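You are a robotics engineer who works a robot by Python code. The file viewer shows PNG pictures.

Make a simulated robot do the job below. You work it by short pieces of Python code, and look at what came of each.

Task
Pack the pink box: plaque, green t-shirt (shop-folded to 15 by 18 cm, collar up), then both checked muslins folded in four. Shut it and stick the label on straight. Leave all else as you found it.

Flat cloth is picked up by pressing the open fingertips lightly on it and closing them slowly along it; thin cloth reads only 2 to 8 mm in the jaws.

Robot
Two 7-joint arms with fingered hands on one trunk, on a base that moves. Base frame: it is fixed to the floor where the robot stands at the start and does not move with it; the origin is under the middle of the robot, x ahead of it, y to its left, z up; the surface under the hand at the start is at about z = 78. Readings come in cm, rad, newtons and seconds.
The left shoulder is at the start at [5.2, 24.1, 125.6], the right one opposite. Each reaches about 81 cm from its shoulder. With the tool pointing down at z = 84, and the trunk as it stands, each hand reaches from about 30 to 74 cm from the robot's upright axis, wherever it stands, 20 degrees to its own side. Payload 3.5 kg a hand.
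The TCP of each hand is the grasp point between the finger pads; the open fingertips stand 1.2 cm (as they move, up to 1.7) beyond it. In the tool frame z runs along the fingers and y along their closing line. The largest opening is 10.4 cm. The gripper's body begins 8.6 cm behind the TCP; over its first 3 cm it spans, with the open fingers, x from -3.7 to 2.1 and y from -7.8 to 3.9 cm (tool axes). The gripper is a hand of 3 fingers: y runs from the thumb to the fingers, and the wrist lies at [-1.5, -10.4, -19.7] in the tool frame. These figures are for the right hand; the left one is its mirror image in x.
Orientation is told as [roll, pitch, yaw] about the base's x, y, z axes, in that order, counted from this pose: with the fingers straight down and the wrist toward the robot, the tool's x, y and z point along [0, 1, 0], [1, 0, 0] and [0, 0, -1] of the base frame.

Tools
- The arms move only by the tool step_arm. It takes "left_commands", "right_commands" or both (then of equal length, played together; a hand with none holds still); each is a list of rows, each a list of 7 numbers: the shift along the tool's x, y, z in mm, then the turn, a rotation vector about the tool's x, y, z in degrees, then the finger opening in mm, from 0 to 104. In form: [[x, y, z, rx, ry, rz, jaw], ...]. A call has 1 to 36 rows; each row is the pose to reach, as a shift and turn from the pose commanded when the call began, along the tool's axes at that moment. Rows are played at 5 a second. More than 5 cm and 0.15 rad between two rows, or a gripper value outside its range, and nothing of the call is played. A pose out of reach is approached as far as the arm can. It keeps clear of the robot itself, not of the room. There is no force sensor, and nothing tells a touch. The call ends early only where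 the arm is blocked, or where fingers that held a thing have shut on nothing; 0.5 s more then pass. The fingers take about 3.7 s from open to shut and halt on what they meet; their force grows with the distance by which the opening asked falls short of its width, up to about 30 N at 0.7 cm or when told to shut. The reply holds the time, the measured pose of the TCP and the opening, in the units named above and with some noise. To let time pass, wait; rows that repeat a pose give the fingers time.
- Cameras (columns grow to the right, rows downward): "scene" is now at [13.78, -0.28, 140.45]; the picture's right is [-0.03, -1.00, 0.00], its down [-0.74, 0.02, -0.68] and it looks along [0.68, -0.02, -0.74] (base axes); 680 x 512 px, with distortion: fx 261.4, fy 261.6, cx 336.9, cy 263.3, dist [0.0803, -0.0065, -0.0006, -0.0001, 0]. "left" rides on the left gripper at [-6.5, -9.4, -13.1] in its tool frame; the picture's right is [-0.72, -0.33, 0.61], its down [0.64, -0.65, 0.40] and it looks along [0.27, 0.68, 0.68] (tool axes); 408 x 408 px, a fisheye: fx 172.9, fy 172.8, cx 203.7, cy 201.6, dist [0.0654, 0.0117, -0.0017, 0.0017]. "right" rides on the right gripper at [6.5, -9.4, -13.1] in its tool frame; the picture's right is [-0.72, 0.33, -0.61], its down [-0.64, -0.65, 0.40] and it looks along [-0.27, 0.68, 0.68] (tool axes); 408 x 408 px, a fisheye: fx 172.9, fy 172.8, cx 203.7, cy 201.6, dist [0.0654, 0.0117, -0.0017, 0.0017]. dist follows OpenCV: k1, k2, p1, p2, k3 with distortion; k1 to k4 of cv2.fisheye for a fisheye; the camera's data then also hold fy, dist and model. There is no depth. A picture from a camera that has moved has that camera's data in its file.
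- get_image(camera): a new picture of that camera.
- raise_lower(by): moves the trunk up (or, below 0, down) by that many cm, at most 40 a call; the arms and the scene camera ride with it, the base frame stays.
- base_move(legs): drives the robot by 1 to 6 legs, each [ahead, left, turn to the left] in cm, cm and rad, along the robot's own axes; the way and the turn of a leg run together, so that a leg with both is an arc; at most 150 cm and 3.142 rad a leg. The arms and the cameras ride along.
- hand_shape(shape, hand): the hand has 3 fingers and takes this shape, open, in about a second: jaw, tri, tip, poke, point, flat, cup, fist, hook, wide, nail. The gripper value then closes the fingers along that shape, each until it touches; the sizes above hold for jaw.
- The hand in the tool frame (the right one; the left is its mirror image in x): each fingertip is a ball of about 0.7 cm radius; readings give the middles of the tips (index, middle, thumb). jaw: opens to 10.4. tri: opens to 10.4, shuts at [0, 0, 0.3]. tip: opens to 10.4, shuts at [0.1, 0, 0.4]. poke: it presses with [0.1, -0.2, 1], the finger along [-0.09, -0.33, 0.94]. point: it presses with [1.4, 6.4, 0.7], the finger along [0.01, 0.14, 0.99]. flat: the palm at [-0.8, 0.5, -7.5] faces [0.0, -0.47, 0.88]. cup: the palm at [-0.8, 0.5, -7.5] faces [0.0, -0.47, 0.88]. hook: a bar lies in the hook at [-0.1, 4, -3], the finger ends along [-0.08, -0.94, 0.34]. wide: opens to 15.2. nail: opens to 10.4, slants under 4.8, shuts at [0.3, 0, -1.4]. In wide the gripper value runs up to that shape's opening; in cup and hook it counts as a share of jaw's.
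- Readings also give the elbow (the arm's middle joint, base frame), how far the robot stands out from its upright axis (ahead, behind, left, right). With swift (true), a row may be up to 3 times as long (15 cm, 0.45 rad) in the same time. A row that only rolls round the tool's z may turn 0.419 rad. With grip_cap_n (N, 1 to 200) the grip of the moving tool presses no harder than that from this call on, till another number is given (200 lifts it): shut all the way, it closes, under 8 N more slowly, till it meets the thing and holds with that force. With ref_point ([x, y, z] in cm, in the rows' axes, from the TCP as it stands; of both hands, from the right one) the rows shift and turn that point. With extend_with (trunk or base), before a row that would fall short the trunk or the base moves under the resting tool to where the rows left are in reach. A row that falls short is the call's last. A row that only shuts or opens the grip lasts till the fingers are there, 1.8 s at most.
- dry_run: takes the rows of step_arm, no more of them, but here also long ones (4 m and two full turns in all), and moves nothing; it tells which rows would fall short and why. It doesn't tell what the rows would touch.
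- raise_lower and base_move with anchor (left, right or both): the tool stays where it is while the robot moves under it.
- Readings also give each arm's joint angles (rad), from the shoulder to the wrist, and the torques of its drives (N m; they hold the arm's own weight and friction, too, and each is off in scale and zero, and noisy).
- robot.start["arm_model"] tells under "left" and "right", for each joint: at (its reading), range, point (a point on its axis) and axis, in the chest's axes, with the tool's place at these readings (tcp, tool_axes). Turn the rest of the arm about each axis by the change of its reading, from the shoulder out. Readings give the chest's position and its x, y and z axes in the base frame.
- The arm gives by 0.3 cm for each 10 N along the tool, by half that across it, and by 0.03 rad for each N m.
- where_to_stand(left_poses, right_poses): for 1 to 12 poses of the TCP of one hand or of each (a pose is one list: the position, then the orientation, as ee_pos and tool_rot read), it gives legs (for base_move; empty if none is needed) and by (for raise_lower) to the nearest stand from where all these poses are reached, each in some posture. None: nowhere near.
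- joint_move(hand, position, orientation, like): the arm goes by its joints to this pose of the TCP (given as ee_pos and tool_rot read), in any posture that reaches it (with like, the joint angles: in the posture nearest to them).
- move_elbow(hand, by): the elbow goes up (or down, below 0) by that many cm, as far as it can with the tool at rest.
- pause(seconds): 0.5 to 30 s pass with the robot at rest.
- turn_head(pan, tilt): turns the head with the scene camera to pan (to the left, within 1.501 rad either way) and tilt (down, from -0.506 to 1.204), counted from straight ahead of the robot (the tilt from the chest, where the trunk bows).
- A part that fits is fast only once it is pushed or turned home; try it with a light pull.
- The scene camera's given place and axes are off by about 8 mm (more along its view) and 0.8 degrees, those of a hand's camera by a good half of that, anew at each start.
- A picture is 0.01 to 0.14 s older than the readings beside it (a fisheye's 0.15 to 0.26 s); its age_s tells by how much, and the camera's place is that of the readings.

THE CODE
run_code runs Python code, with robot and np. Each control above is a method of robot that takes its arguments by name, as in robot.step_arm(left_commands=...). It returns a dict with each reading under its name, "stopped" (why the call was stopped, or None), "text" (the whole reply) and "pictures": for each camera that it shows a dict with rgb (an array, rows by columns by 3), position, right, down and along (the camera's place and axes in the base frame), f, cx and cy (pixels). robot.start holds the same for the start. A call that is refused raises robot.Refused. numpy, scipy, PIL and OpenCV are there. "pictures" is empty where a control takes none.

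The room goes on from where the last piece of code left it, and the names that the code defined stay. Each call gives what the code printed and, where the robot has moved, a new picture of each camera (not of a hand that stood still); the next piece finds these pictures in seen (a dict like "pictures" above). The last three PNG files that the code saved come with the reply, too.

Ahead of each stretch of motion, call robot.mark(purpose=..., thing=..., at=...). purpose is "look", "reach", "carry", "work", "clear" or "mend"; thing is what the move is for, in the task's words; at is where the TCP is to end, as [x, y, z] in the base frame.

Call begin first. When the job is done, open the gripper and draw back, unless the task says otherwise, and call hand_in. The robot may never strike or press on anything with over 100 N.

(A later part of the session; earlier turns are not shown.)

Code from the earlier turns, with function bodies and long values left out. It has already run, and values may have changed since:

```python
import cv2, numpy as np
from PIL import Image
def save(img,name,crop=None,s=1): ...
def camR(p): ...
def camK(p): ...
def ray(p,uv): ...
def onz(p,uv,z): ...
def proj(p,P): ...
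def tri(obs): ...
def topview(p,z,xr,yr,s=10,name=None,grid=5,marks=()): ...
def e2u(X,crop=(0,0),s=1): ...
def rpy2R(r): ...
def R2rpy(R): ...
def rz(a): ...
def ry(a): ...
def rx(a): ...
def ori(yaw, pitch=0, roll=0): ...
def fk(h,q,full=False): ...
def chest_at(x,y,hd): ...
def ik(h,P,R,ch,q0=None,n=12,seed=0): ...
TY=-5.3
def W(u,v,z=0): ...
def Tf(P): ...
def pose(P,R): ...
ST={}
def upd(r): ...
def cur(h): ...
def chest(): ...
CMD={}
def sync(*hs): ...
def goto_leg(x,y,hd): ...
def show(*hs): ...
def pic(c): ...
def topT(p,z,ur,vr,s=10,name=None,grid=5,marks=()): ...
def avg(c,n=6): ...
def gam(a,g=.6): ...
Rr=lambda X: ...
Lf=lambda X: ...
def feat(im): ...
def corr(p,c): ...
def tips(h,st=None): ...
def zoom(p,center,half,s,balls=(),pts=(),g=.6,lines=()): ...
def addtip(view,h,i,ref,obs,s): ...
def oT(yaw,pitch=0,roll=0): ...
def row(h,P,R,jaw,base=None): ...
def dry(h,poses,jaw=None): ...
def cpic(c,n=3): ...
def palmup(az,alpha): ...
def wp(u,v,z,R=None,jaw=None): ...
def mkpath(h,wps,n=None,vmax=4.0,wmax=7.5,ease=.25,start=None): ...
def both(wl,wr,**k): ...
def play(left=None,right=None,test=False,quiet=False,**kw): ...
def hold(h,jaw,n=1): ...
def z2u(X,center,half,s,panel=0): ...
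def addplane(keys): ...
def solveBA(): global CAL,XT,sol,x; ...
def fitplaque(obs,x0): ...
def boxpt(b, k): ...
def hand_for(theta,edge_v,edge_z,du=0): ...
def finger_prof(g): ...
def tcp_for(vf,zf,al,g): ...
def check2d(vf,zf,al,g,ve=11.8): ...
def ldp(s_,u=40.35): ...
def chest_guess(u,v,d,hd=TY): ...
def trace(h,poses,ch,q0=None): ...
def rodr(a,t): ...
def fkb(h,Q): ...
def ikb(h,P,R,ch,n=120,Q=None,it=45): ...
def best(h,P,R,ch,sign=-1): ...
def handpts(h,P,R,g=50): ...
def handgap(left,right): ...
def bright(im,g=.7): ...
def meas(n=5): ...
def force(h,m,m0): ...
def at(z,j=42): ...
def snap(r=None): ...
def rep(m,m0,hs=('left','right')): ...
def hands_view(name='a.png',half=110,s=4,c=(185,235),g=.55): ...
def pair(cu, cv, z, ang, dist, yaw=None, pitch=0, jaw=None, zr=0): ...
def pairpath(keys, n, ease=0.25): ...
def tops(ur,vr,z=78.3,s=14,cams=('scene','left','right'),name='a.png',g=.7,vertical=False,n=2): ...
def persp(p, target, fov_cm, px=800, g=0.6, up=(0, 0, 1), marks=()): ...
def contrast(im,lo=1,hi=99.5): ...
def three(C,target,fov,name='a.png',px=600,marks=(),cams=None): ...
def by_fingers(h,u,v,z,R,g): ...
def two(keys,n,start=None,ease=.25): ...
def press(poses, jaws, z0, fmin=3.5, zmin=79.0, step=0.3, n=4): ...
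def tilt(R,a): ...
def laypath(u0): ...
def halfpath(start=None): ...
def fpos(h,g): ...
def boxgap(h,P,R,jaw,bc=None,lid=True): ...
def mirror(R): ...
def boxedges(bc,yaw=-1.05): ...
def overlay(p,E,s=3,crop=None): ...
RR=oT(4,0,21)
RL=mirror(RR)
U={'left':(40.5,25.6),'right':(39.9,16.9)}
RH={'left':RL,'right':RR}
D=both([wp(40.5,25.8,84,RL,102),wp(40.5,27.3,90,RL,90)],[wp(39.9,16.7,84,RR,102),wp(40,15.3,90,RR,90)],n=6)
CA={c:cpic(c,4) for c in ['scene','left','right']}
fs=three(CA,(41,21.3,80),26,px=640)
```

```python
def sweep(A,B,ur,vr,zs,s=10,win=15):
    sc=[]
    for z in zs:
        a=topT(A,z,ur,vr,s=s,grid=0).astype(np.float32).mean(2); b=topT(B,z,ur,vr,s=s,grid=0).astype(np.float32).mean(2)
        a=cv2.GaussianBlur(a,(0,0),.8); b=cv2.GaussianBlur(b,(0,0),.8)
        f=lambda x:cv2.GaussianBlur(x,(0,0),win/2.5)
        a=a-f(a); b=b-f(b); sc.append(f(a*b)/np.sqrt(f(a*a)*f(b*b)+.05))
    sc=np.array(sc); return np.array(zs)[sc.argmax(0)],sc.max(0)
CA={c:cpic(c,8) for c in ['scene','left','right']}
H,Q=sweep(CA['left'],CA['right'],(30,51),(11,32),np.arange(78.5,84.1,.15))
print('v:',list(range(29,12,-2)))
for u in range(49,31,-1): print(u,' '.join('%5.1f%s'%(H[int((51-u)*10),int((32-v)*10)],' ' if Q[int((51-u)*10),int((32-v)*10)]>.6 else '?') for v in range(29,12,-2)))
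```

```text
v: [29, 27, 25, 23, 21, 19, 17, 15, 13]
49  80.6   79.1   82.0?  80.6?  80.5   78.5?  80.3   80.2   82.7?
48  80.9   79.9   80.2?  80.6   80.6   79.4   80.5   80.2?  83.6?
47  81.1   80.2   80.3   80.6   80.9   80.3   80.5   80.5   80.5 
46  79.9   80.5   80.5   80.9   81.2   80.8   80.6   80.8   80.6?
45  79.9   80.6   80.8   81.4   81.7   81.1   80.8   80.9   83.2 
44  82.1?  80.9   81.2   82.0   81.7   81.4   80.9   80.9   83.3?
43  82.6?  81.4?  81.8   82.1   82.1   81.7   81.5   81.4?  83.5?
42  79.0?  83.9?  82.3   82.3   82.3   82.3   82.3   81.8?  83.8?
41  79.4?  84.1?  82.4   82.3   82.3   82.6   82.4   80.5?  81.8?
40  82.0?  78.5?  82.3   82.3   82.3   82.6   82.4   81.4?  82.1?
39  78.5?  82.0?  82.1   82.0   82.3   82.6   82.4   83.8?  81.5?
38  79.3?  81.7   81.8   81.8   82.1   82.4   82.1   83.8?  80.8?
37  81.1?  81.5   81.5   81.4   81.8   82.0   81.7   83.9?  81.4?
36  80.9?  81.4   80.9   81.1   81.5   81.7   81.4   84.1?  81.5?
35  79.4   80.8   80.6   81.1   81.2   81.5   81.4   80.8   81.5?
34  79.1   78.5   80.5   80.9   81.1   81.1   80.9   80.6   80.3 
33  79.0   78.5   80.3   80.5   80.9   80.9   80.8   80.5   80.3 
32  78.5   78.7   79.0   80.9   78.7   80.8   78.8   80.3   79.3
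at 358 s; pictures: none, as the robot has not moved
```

```python
robot.mark(purpose='work',thing='green t-shirt',at=[float(x) for x in W(39.6,17.2,81)])
RR=oT(2,-3,21); RL=mirror(RR); RH={'left':RL,'right':RR}; U={'left':(40.0,25.5),'right':(39.8,17.0)}
D=both([wp(*U['left'],84.6,RL,40)],[wp(*U['right'],84.6,RR,40)],n=10)
print(handgap(D['left'],D['right']).min())
play(**D,quiet=True)
press({h:(*U[h],RH[h]) for h in U},{'left':40,'right':40},81.9,fmin=4,zmin=80.6,step=.3,n=3)
def lag(h): return Tf(cur(h)[0])[2]-Tf(CMD[h][0])[2]
Zs={h:Tf(CMD[h][0])[2] for h in U}
for js in ([46,52,58],[64,70,76],[82,88,94],[99,104,104]):
    D={}
    for h in U:
        dz=np.clip(.27+(0.16-lag(h))*1.0,0,.5)
        D[h]=[wp(*U[h],Zs[h]-dz*(k+1)/3,RH[h],j) for k,j in enumerate(js)]; Zs[h]-=dz
    play(**D,quiet=True); print(js[-1],{h:(round(Zs[h],2),round(lag(h),2)) for h in U})
CA={c:cpic(c,3) for c in ['scene','left','right']}
fs0=three(CA,(41,21.3,80),26,px=640,name='c.png')
```

```text
1.8
left z 81.9 lag 0.08; right z 81.9 lag 0.08; 
left z 81.6 lag 0.11; right z 81.6 lag 0.16; 
left z 81.3 lag 0.21; right z 81.6 lag 0.16; 
58 {'left': (np.float64(81.08), np.float64(0.28)), 'right': (np.float64(81.33), np.float64(0.36))}
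76 {'left': (np.float64(80.93), np.float64(0.48)), 'right': (np.float64(81.26), np.float64(0.31))}
94 {'left': (np.float64(80.93), np.float64(0.51)), 'right': (np.float64(81.14), np.float64(0.35))}
104 {'left': (np.float64(80.93), np.float64(0.47)), 'right': (np.float64(81.06), np.float64(0.45))}
at 382 s; pictures: scene, right, left, c.png
```

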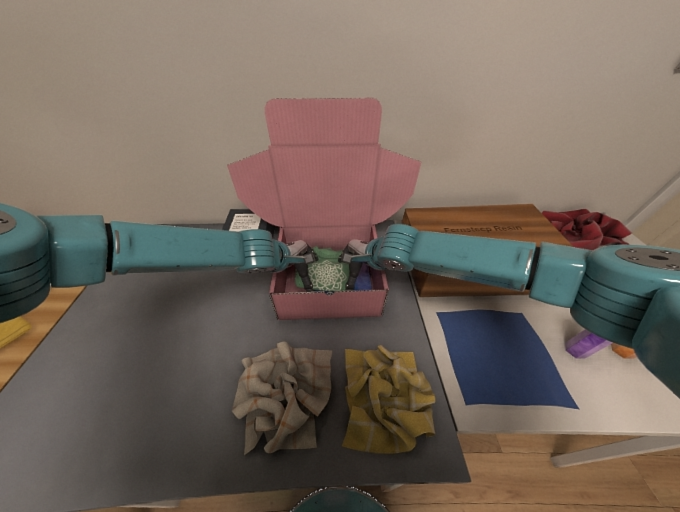

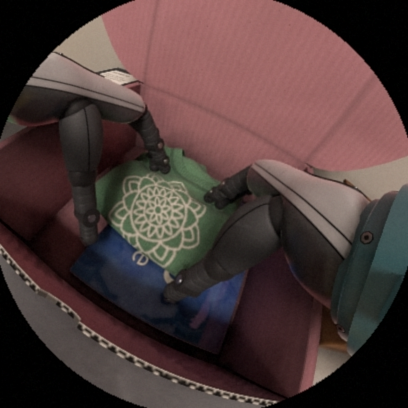

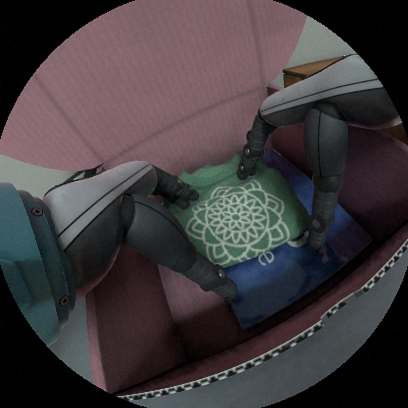

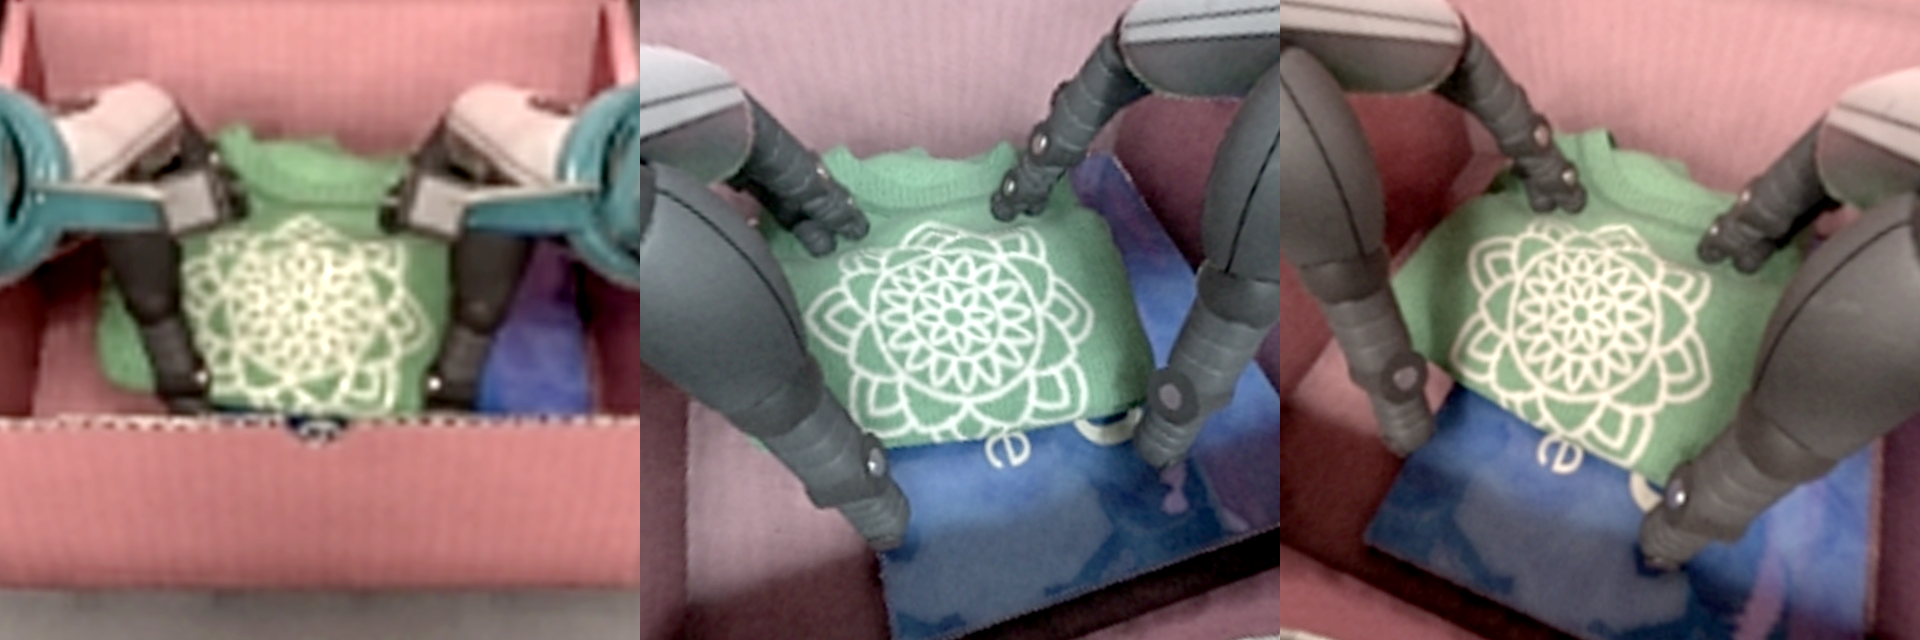

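```python
Image.fromarray(np.hstack([contrast(gam(topT(CA[c],80.5,(28,52),(8,34),s=26,grid=2),.6)) for c in ('left','right')])).save('b.png')
def fposm(h):
    t=Tf(tips(h)); return (t[0]+t[1])/2
Fm={h:fposm(h) for h in U}; print(Fm, {h:fpos(h,104) for h in U}, ST['right_fingertips'])
D={}
for h in U:
    f=fpos(h,104); D[h]=[]
    for k in range(1,13):
        s=k/12; s2=s*s*(3-2*s); R=oT(2,-3-25*min(1,s*1.3),21); R=R if h=='right' else mirror(R)
        D[h].append(by_fingers(h,f[0]-4.2*s2,f[1],f[2]+.25*min(1,s*4),R,104-54*s))
    print(h,np.array([boxgap(h,*p) for p in D[h]]).min(0).round(1))
print(handgap(D['left'],D['right']).min()); play(**D,test=True)
```

```text
{'left': array([46.01, 25.5 , 80.75]), 'right': array([45.49, 17.21, 80.79])} {'left': array([45.87, 25.38, 80.14]), 'right': array([45.67, 17.12, 80.27])} [[0.56, 5.52, 0.44], [-1.12, 5.92, 0.43], [-0.04, -5.86, 0.2]]
left [ 3.5  1.5 13.7  3.4]
right [ 3.3 13.9  1.4  3.6]
1.0
12 rows: every row is in reach
at 382 s; pictures: scene, b.png
```

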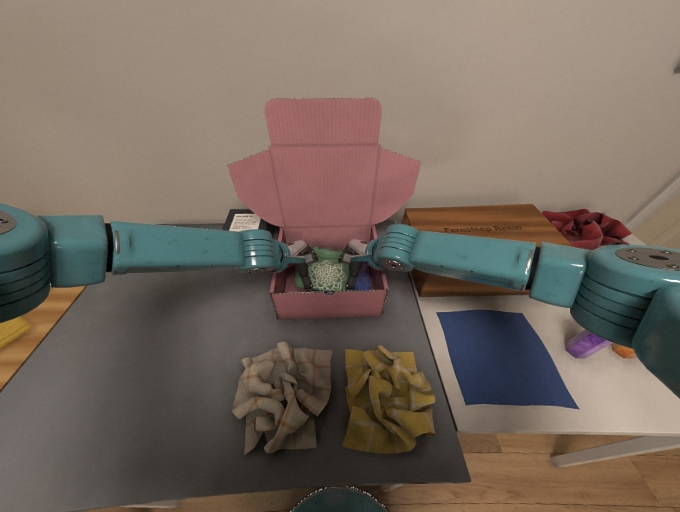

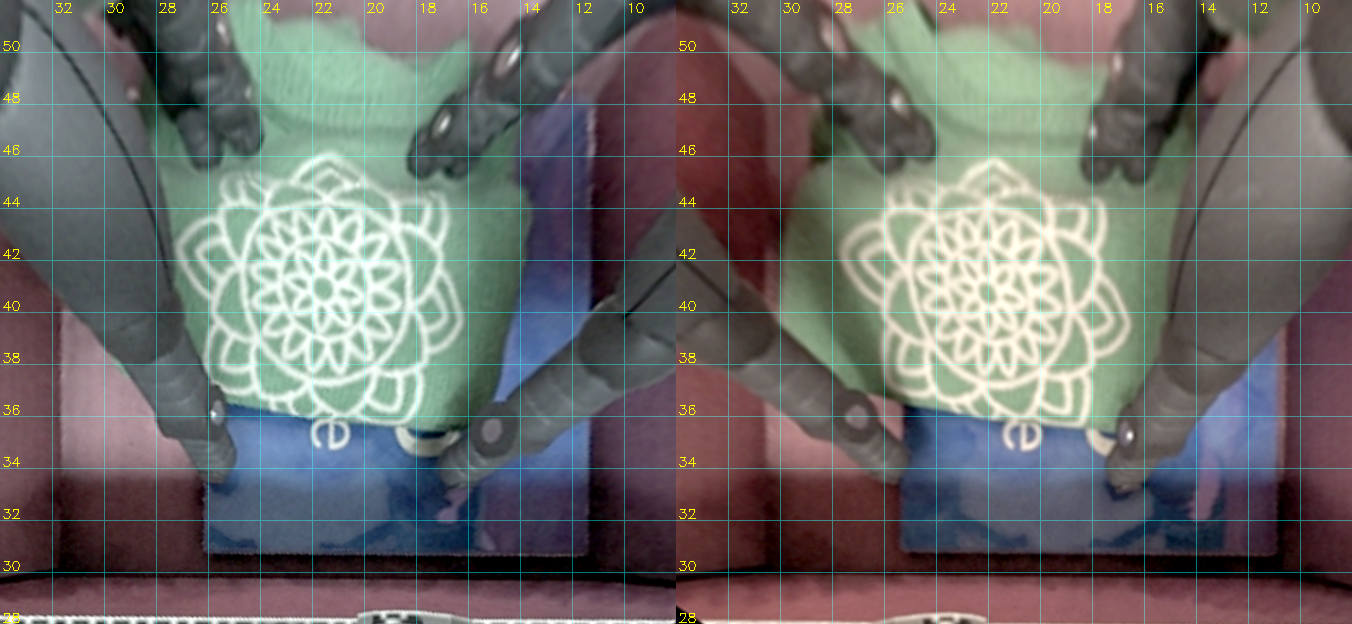

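```python
D={}
for h,dd in (('left',4.9),('right',4.0)):
    f=fpos(h,104); D[h]=[]
    for k in range(1,13):
        s=k/12; s2=s*s*(3-2*s); R=oT(2,-3-25*min(1,s*1.3),21); R=R if h=='right' else mirror(R)
        D[h].append(by_fingers(h,f[0]-dd*s2,f[1],f[2]+.3*min(1,s*4),R,104-54*s))
robot.mark(purpose='work',thing='green t-shirt',at=[float(x) for x in D['right'][-1][0]])
play(**D)
robot.mark(purpose='clear',thing='green t-shirt',at=[float(x) for x in W(39,15.3,91)])
RR=oT(6,-3,21); RL=mirror(RR)
D=both([wp(38.2,26,86,mirror(oT(3,-22,21)),50),wp(39,27.6,91,RL,50)],[wp(38.8,16.6,86,oT(3,-22,21),50),wp(39,15,91,RR,50)],n=6)
play(**D,quiet=True)
CA={c:cpic(c,6) for c in ['scene','left','right']}
fs=three(CA,(41,21.3,80),26,px=640)
Image.fromarray(np.hstack([contrast(gam(topT(CA[c],80.5,(28,52),(8,34),s=26,grid=2),.6)) for c in ('left','right')])).save('b.png')
```

```text
t 384.9 stopped None base [18.49, 6.29, -0.108] chest [23.68, 5.92, 119.21]
left T [38.5  25.48 82.52] err [0.14 0.09 0.15] rpyT [-21.1  27.7  -2.2] gap 4.71 q [1.569, 0.234, -1.932, 0.953, 1.826, -0.841, 0.82] elb [ 17.  49. 114.]
right T [39.07 17.11 82.61] err [ 0.   -0.    0.11] rpyT [21.1 27.6  1.9] gap 4.76 q [1.395, 0.182, -1.518, 0.843, 1.48, -1.037, 0.778] elb [ 15.  -6. 110.]
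at 388 s; pictures: scene, right, left, a.png, b.png
```

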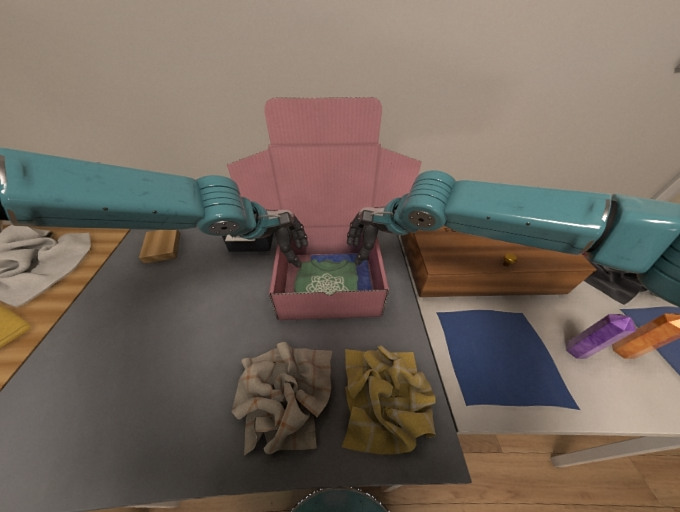

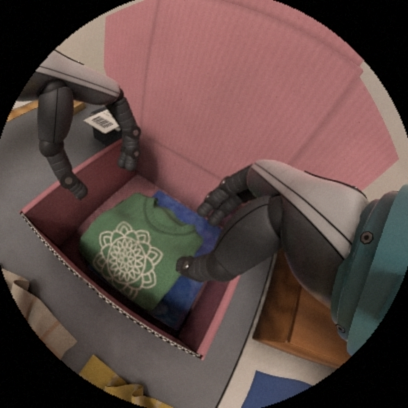

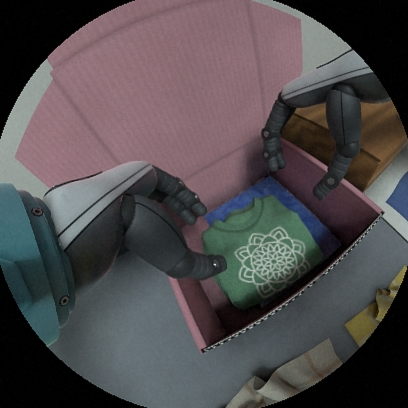

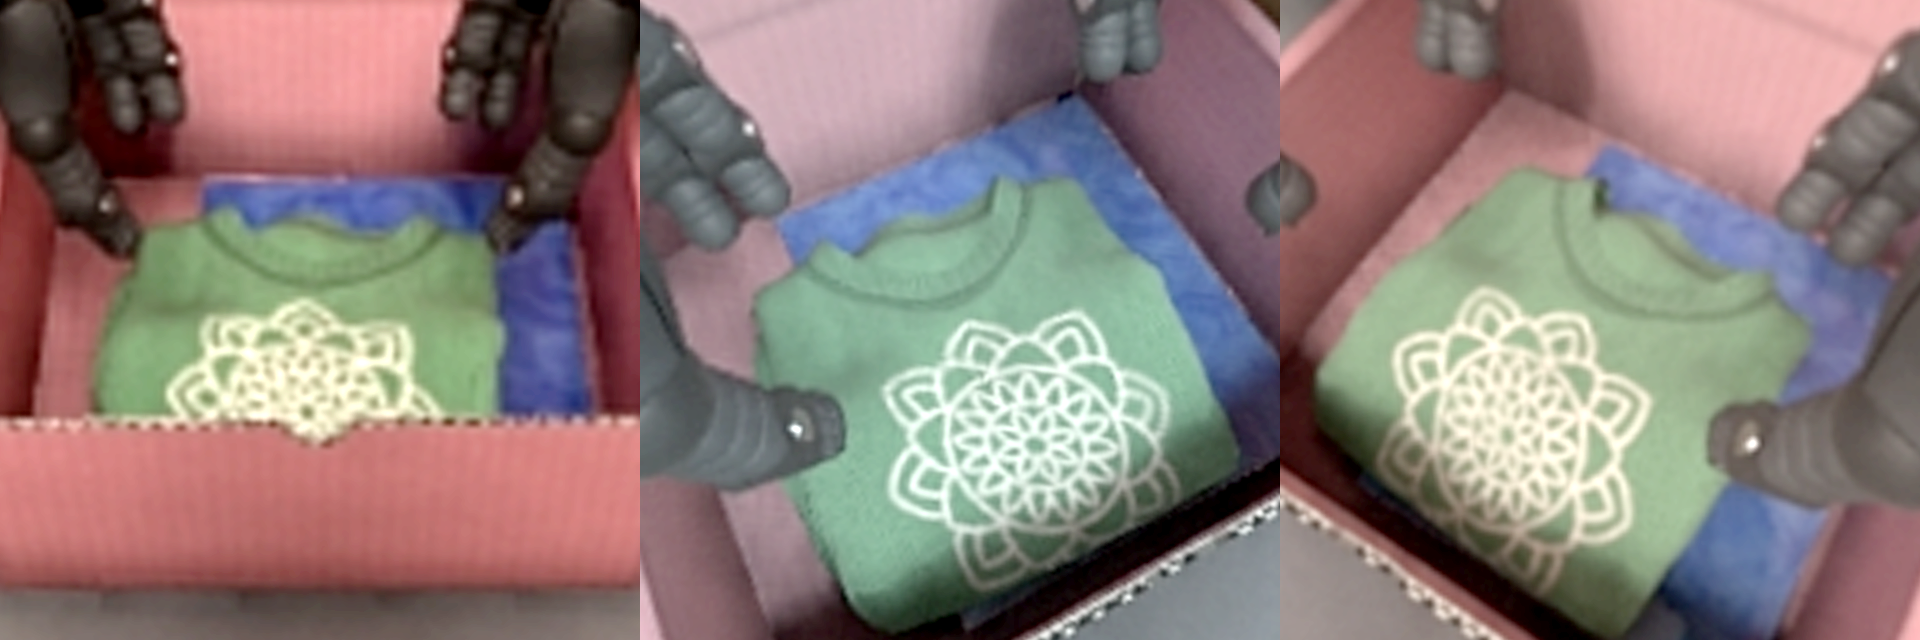

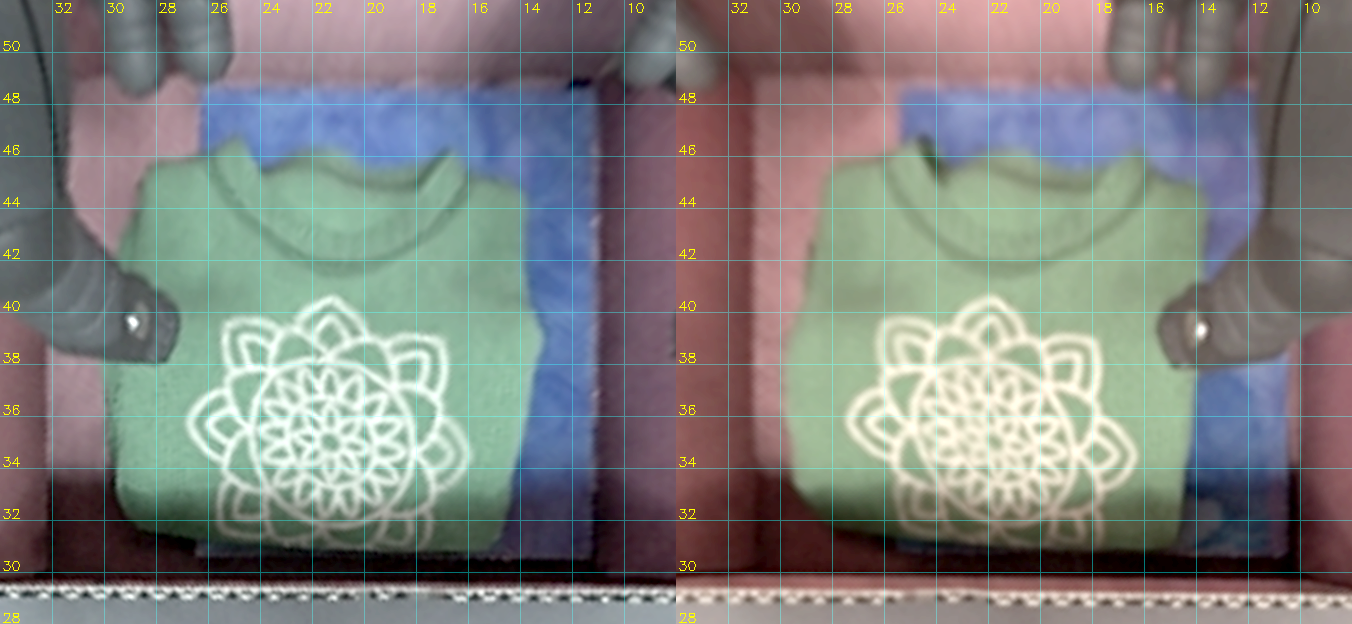

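```python
def two_tips(h,th,fi,roll=21,yaw=2):
    # thumb and finger-pair centres in the table frame (same v); returns pose and opening
    d=np.array(fi)-np.array(th); L=np.linalg.norm(d); g=(L-1.45)*10
    p=np.degrees(np.arctan2(d[2]+.12,d[0]))
    R=oT(yaw,p,roll); R=R if h=='right' else mirror(R)
    return by_fingers(h,*fi,R,min(104,g))
robot.mark(purpose='work',thing='green t-shirt',at=[float(x) for x in W(40,17.1,81)])
TH={'left':(34.9,25.5),'right':(34.5,17.1)}
D=both([two_tips('left',(*TH['left'],83.5),(42,25.5,84.3)),two_tips('left',(*TH['left'],80.35),(42,25.5,81.3))],[two_tips('right',(*TH['right'],83.5),(41.8,17.1,84.3)),two_tips('right',(*TH['right'],80.35),(41.8,17.1,81.3))],n=9)
print(handgap(D['left'],D['right']).min(),[np.array([boxgap(h,*p) for p in D[h]]).min(0).round(1) for h in D])
if play(**D,test=True):
    play(**D); print(Tf(tips('left')).round(2),Tf(tips('right')).round(2))
CA={c:cpic(c,3) for c in ['scene','left','right']}
fs0=three(CA,(40,21.3,80),26,px=640,name='c.png')
```

```text
1.9 [array([ 0.9,  0.8, 13.8,  5.9]), array([ 0.9, 14. ,  0.8,  5.9])]
9 rows: every row is in reach
t 389.7 stopped None base [18.49, 6.3, -0.108] chest [23.61, 5.94, 119.18]
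left T [38.37 25.65 81.54] err [-0.04  0.11  0.29] rpyT [-21.1  -8.6  -2. ] gap 5.61 q [1.471, 0.475, -1.957, 1.562, 0.302, -0.674, 1.976] elb [ 14.  56. 111.]
right T [38.05 17.09 81.49] err [-0.06  0.03  0.24] rpyT [21.  -8.2  2.1] gap 5.76 q [1.243, 0.476, -1.62, 1.539, 0.361, -0.745, 1.623] elb [ 12. -15. 106.]
[[41.85 24.83 82.03]
 [41.93 26.44 81.24]
 [34.87 25.7  80.71]] [[41.59 17.91 81.84]
 [41.79 16.26 81.31]
 [34.41 17.12 80.7 ]]
at 390 s; pictures: scene, right, left, c.png
```

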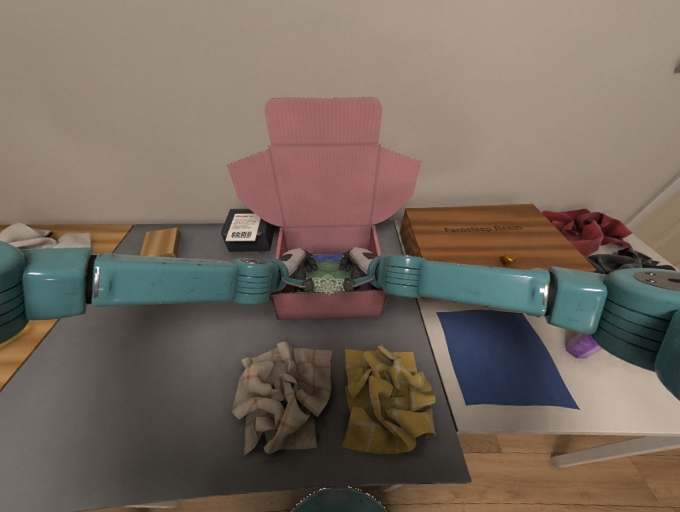

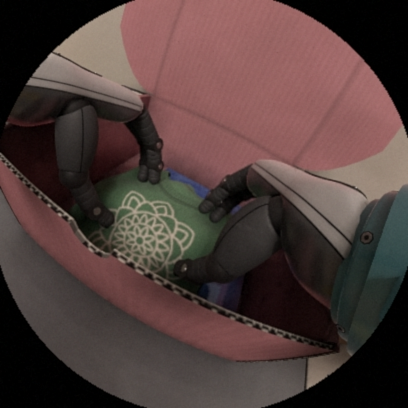

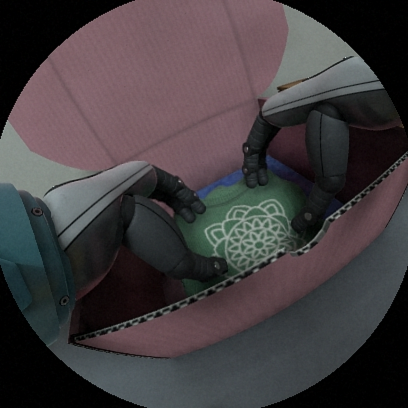

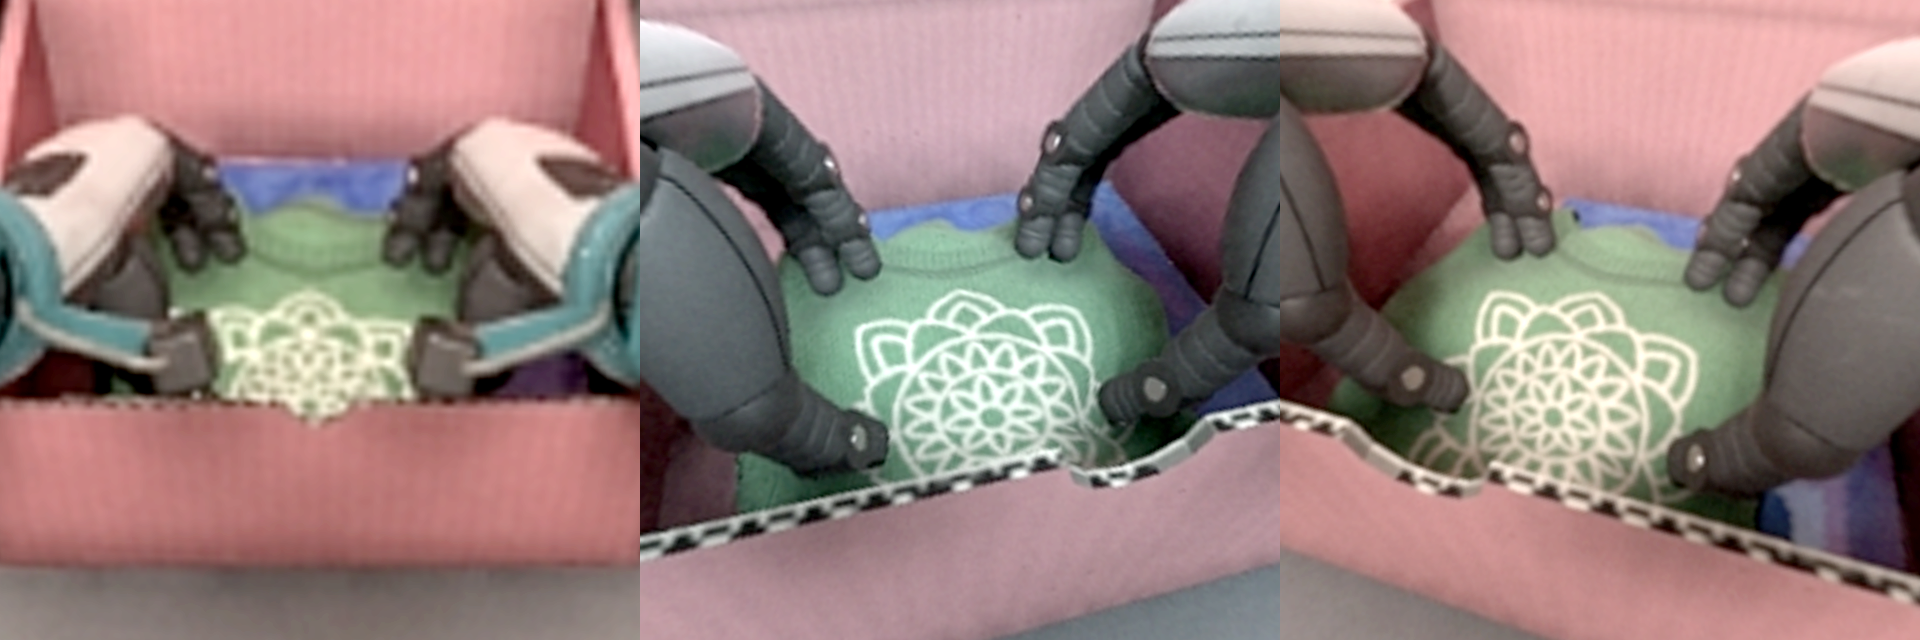

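```python
D={}
for h in TH:
    u0=42 if h=='left' else 41.8; v=TH[h][1]; u1=TH[h][0]+11.7
    D[h]=[two_tips(h,(*TH[h],80.3),(u0,v,80.8))]+[two_tips(h,(*TH[h],80.3),(u0+(u1-u0)*k/10,v,80.8-.6*k/10)) for k in range(1,11)]
    D[h]+=[D[h][-1]]
play(**D); print(Tf(tips('left')).round(2),Tf(tips('right')).round(2))
robot.mark(purpose='clear',thing='green t-shirt',at=[float(x) for x in W(39,15.0,92)])
RR=oT(6,-3,21); RL=mirror(RR)
D=both([wp(40.6,25.7,84.5,None,102),wp(39.5,27.6,92,RL,80)],[wp(40.2,16.9,84.5,None,102),wp(39.5,15,92,RR,80)],n=6)
play(**D,quiet=True)
CA={c:cpic(c,6) for c in ['scene','left','right']}
fs=three(CA,(41,21.3,80),26,px=640)
Image.fromarray(np.hstack([contrast(gam(topT(CA[c],80.5,(28,52),(8,34),s=26,grid=2),.6)) for c in ('left','right')])).save('b.png')
```

```text
t 392.8 stopped None base [18.49, 6.3, -0.108] chest [23.62, 5.92, 119.23]
left T [40.7  25.68 80.78] err [-0.07  0.06  0.11] rpyT [-20.9   0.2  -1.7] gap 9.79 q [1.587, 0.353, -2.098, 1.339, 0.752, -0.49, 1.77] elb [ 16.  53. 114.]
right T [40.29 16.99 80.8 ] err [-0.08  0.01  0.13] rpyT [21.2 -0.2  2. ] gap 9.44 q [1.328, 0.393, -1.665, 1.325, 0.726, -0.667, 1.407] elb [ 13. -12. 108.]
[[46.49 24.84 80.73]
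 [46.64 26.37 80.03]
 [34.72 25.77 80.65]] [[45.63 17.92 80.76]
 [46.16 16.33 79.96]
 [34.57 16.85 80.56]]
at 395 s; pictures: scene, right, left, a.png, b.png
```

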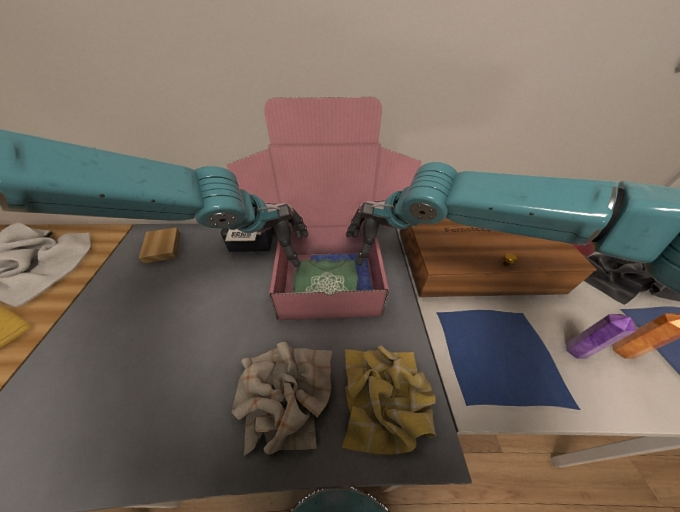

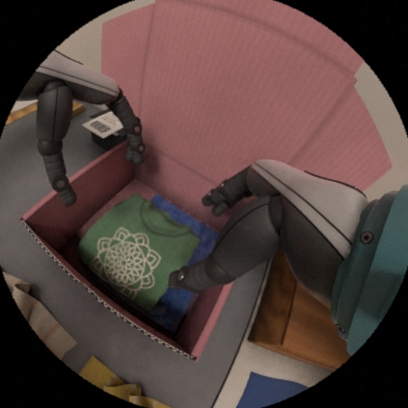

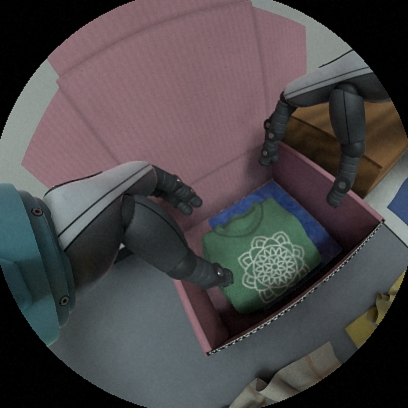

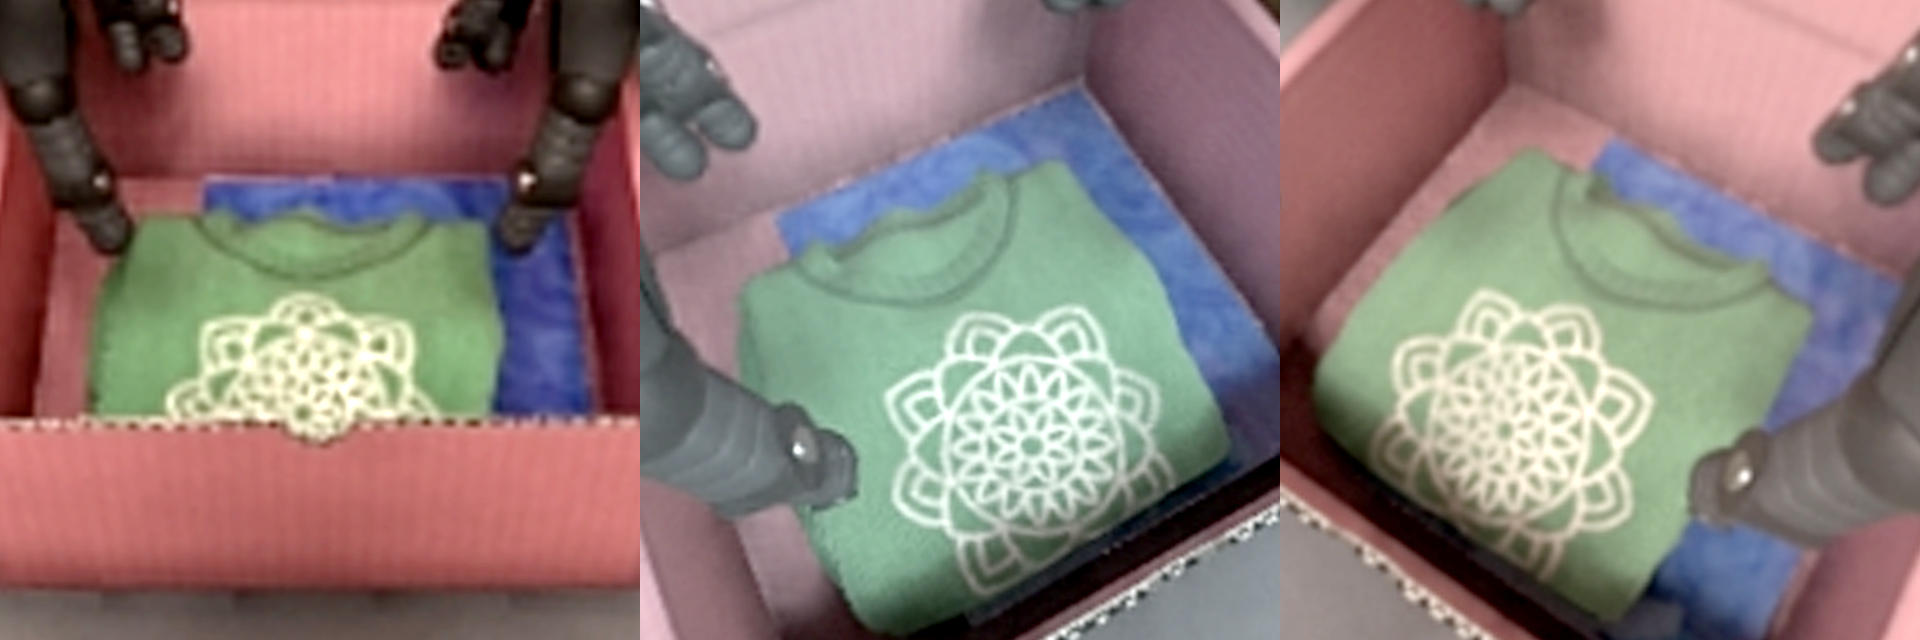

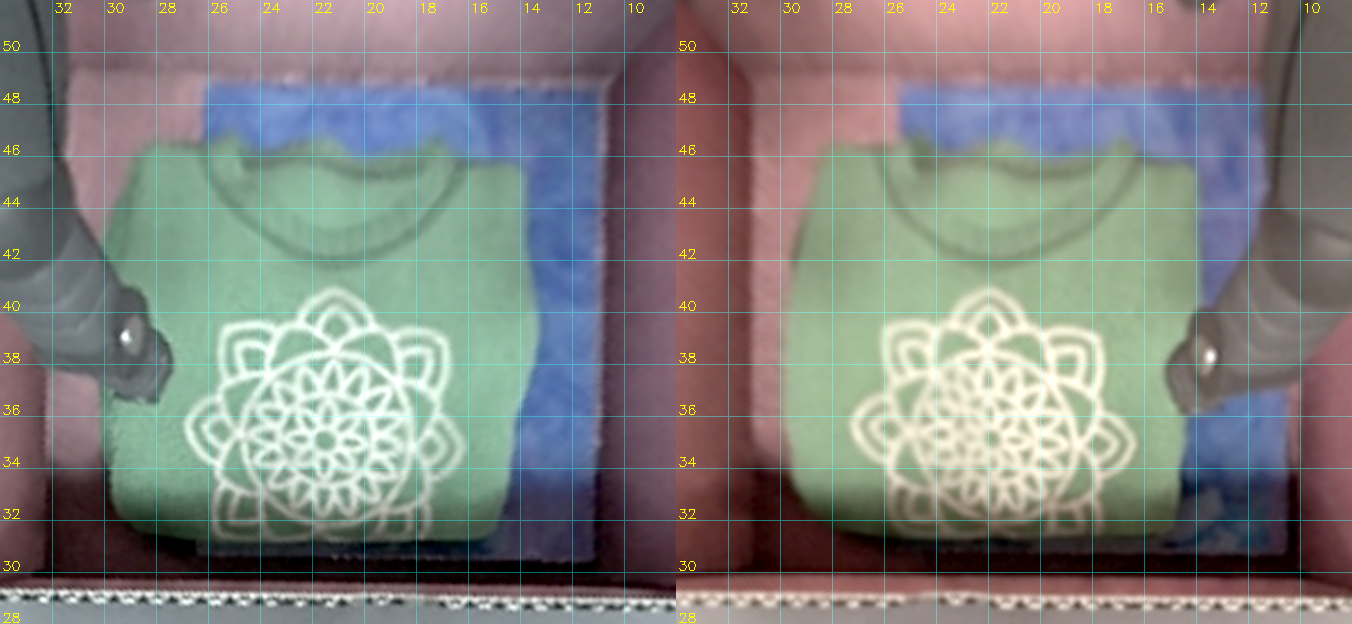

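```python
S=cpic('scene',16)
im=topT(S,78.6,(0,28),(-2,44),s=40,grid=0); im=contrast(gam(im,.6))
for u in range(0,28,4): cv2.putText(im,str(u),(2,int((28-u)*40)),0,.6,(255,255,0),1); cv2.line(im,(0,int((28-u)*40)),(12,int((28-u)*40)),(255,255,0),1)
for v in range(0,44,4): cv2.putText(im,str(v),(int((44-v)*40),28),0,.6,(255,255,0),1); cv2.line(im,(int((44-v)*40),0),(int((44-v)*40),12),(255,255,0),1)
Image.fromarray(im).save('a.png')
```

```text
at 395 s; pictures: a.png
```

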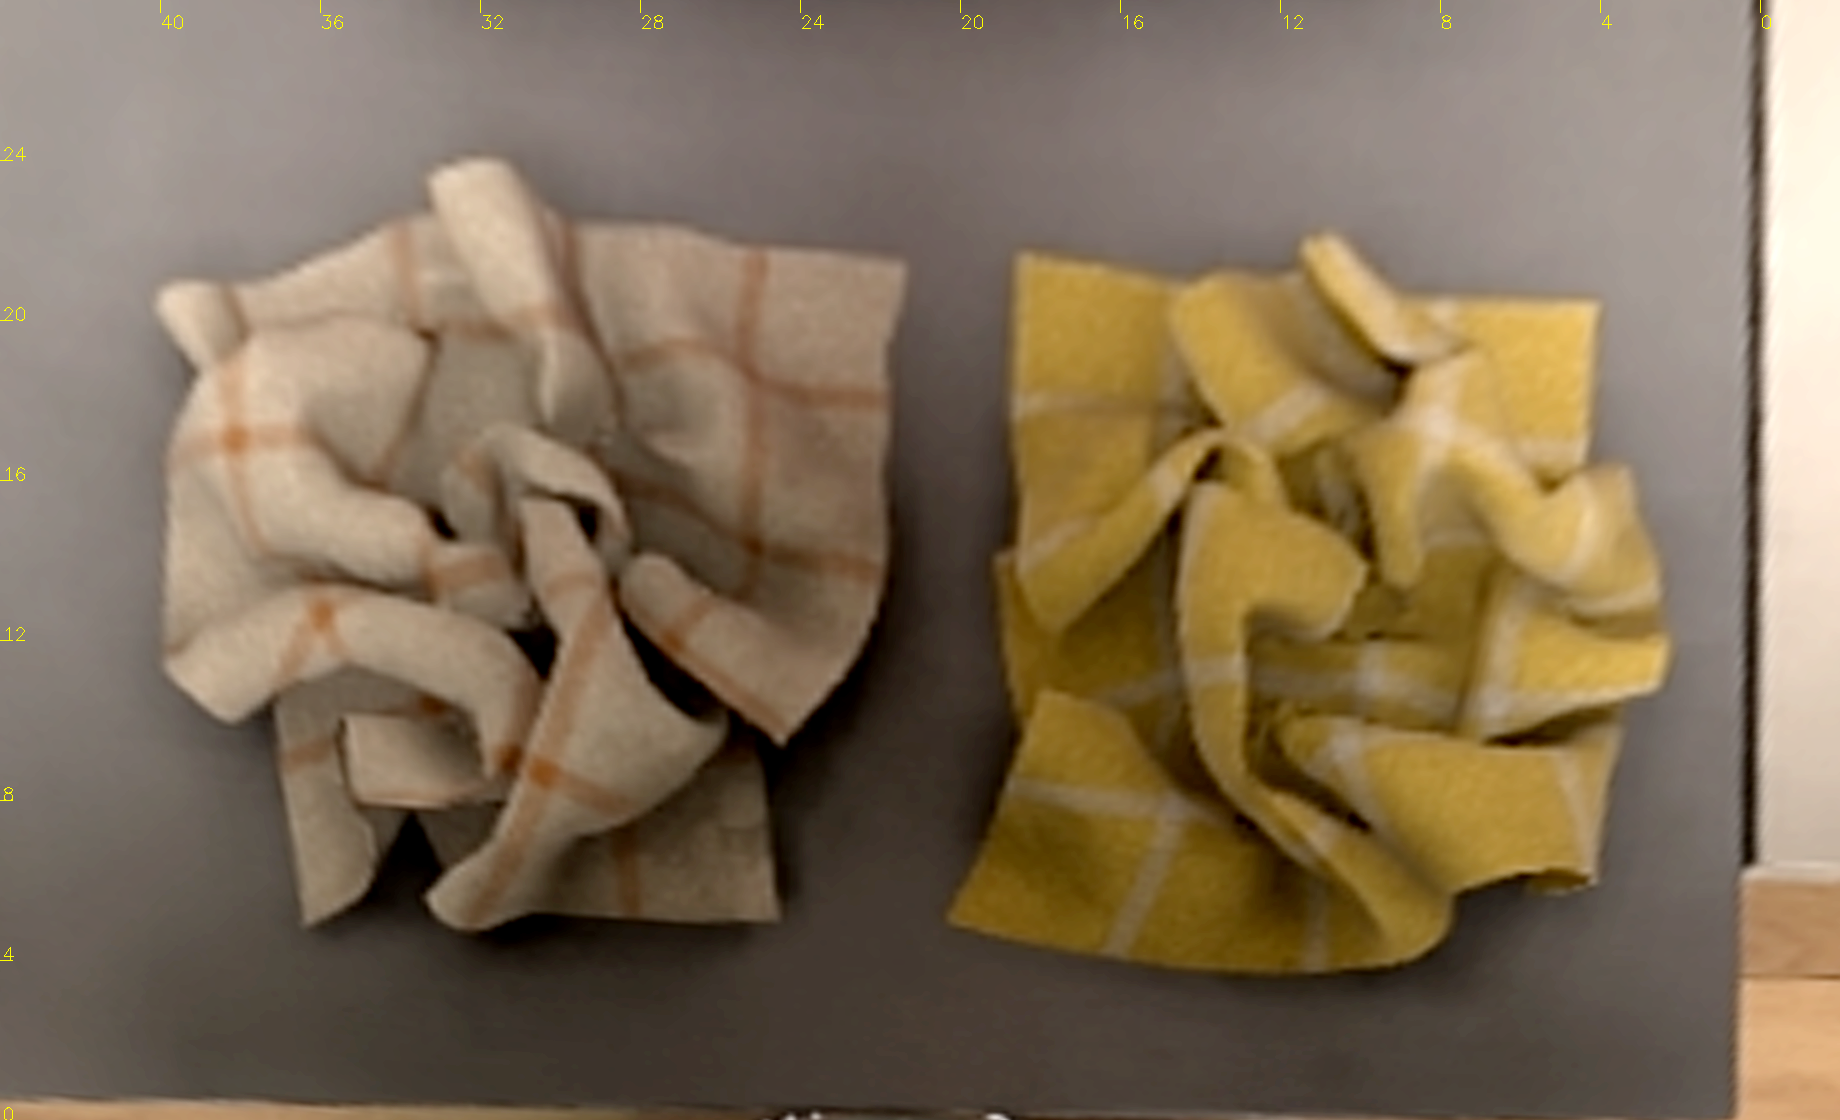

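```python
robot.mark(purpose='reach',thing='white checked muslin',at=[float(x) for x in W(20,23,84)])
b=W(-21.5,31.5)
r=upd(robot.base_move(legs=[goto_leg(b[0],b[1],np.radians(TY))])); print(r['stopped']); sync()
D=both([wp(28,38.5,92.5,oT(-14,0,-8),40),wp(19.5,38.6,85,oT(-22,.5,0),24)],[wp(28,24,93,oT(14,0,8),40),wp(20.1,23.0,85,oT(22,1.2,0),24)])
print(handgap(D['left'],D['right']).min(),[np.array([boxgap(h,*p) for p in D[h]]).min(0).round(1) for h in D])
if play(**D,test=True): play(**D)
CA={c:cpic(c,5) for c in ['scene','left','right']}
fs=three(CA,(19,38,79),14,px=640)
Image.fromarray(np.hstack([contrast(gam(topT(CA[c],78.2,(8,28),(17,45),s=30,grid=2),.6)) for c in ('left','right')])).save('b.png')
```

```text
None
5.6 [array([ 3.9,  3.9, 26.1,  7.5]), array([ 2.7,  5.4, 13.3,  7.4])]
8 rows: every row is in reach
t 399.8 stopped None base [18.41, 17.0, -0.086] chest [23.36, 16.5, 119.19]
left T [19.56 38.44 85.07] err [ 0.06 -0.16  0.07] rpyT [  0.1  -0.5 -22.1] gap 2.55 q [1.806, 0.461, -2.238, 2.227, 0.475, -1.079, 1.831] elb [ 14.  67. 120.]
right T [20.07 23.   85.01] err [-0.03  0.    0.01] rpyT [ 0.3 -1.3 22. ] gap 2.36 q [1.47, 0.691, -1.881, 2.244, 0.442, -1.189, 1.47] elb [ 10. -10. 112.]
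at 400 s; pictures: scene, right, left, a.png, b.png
```

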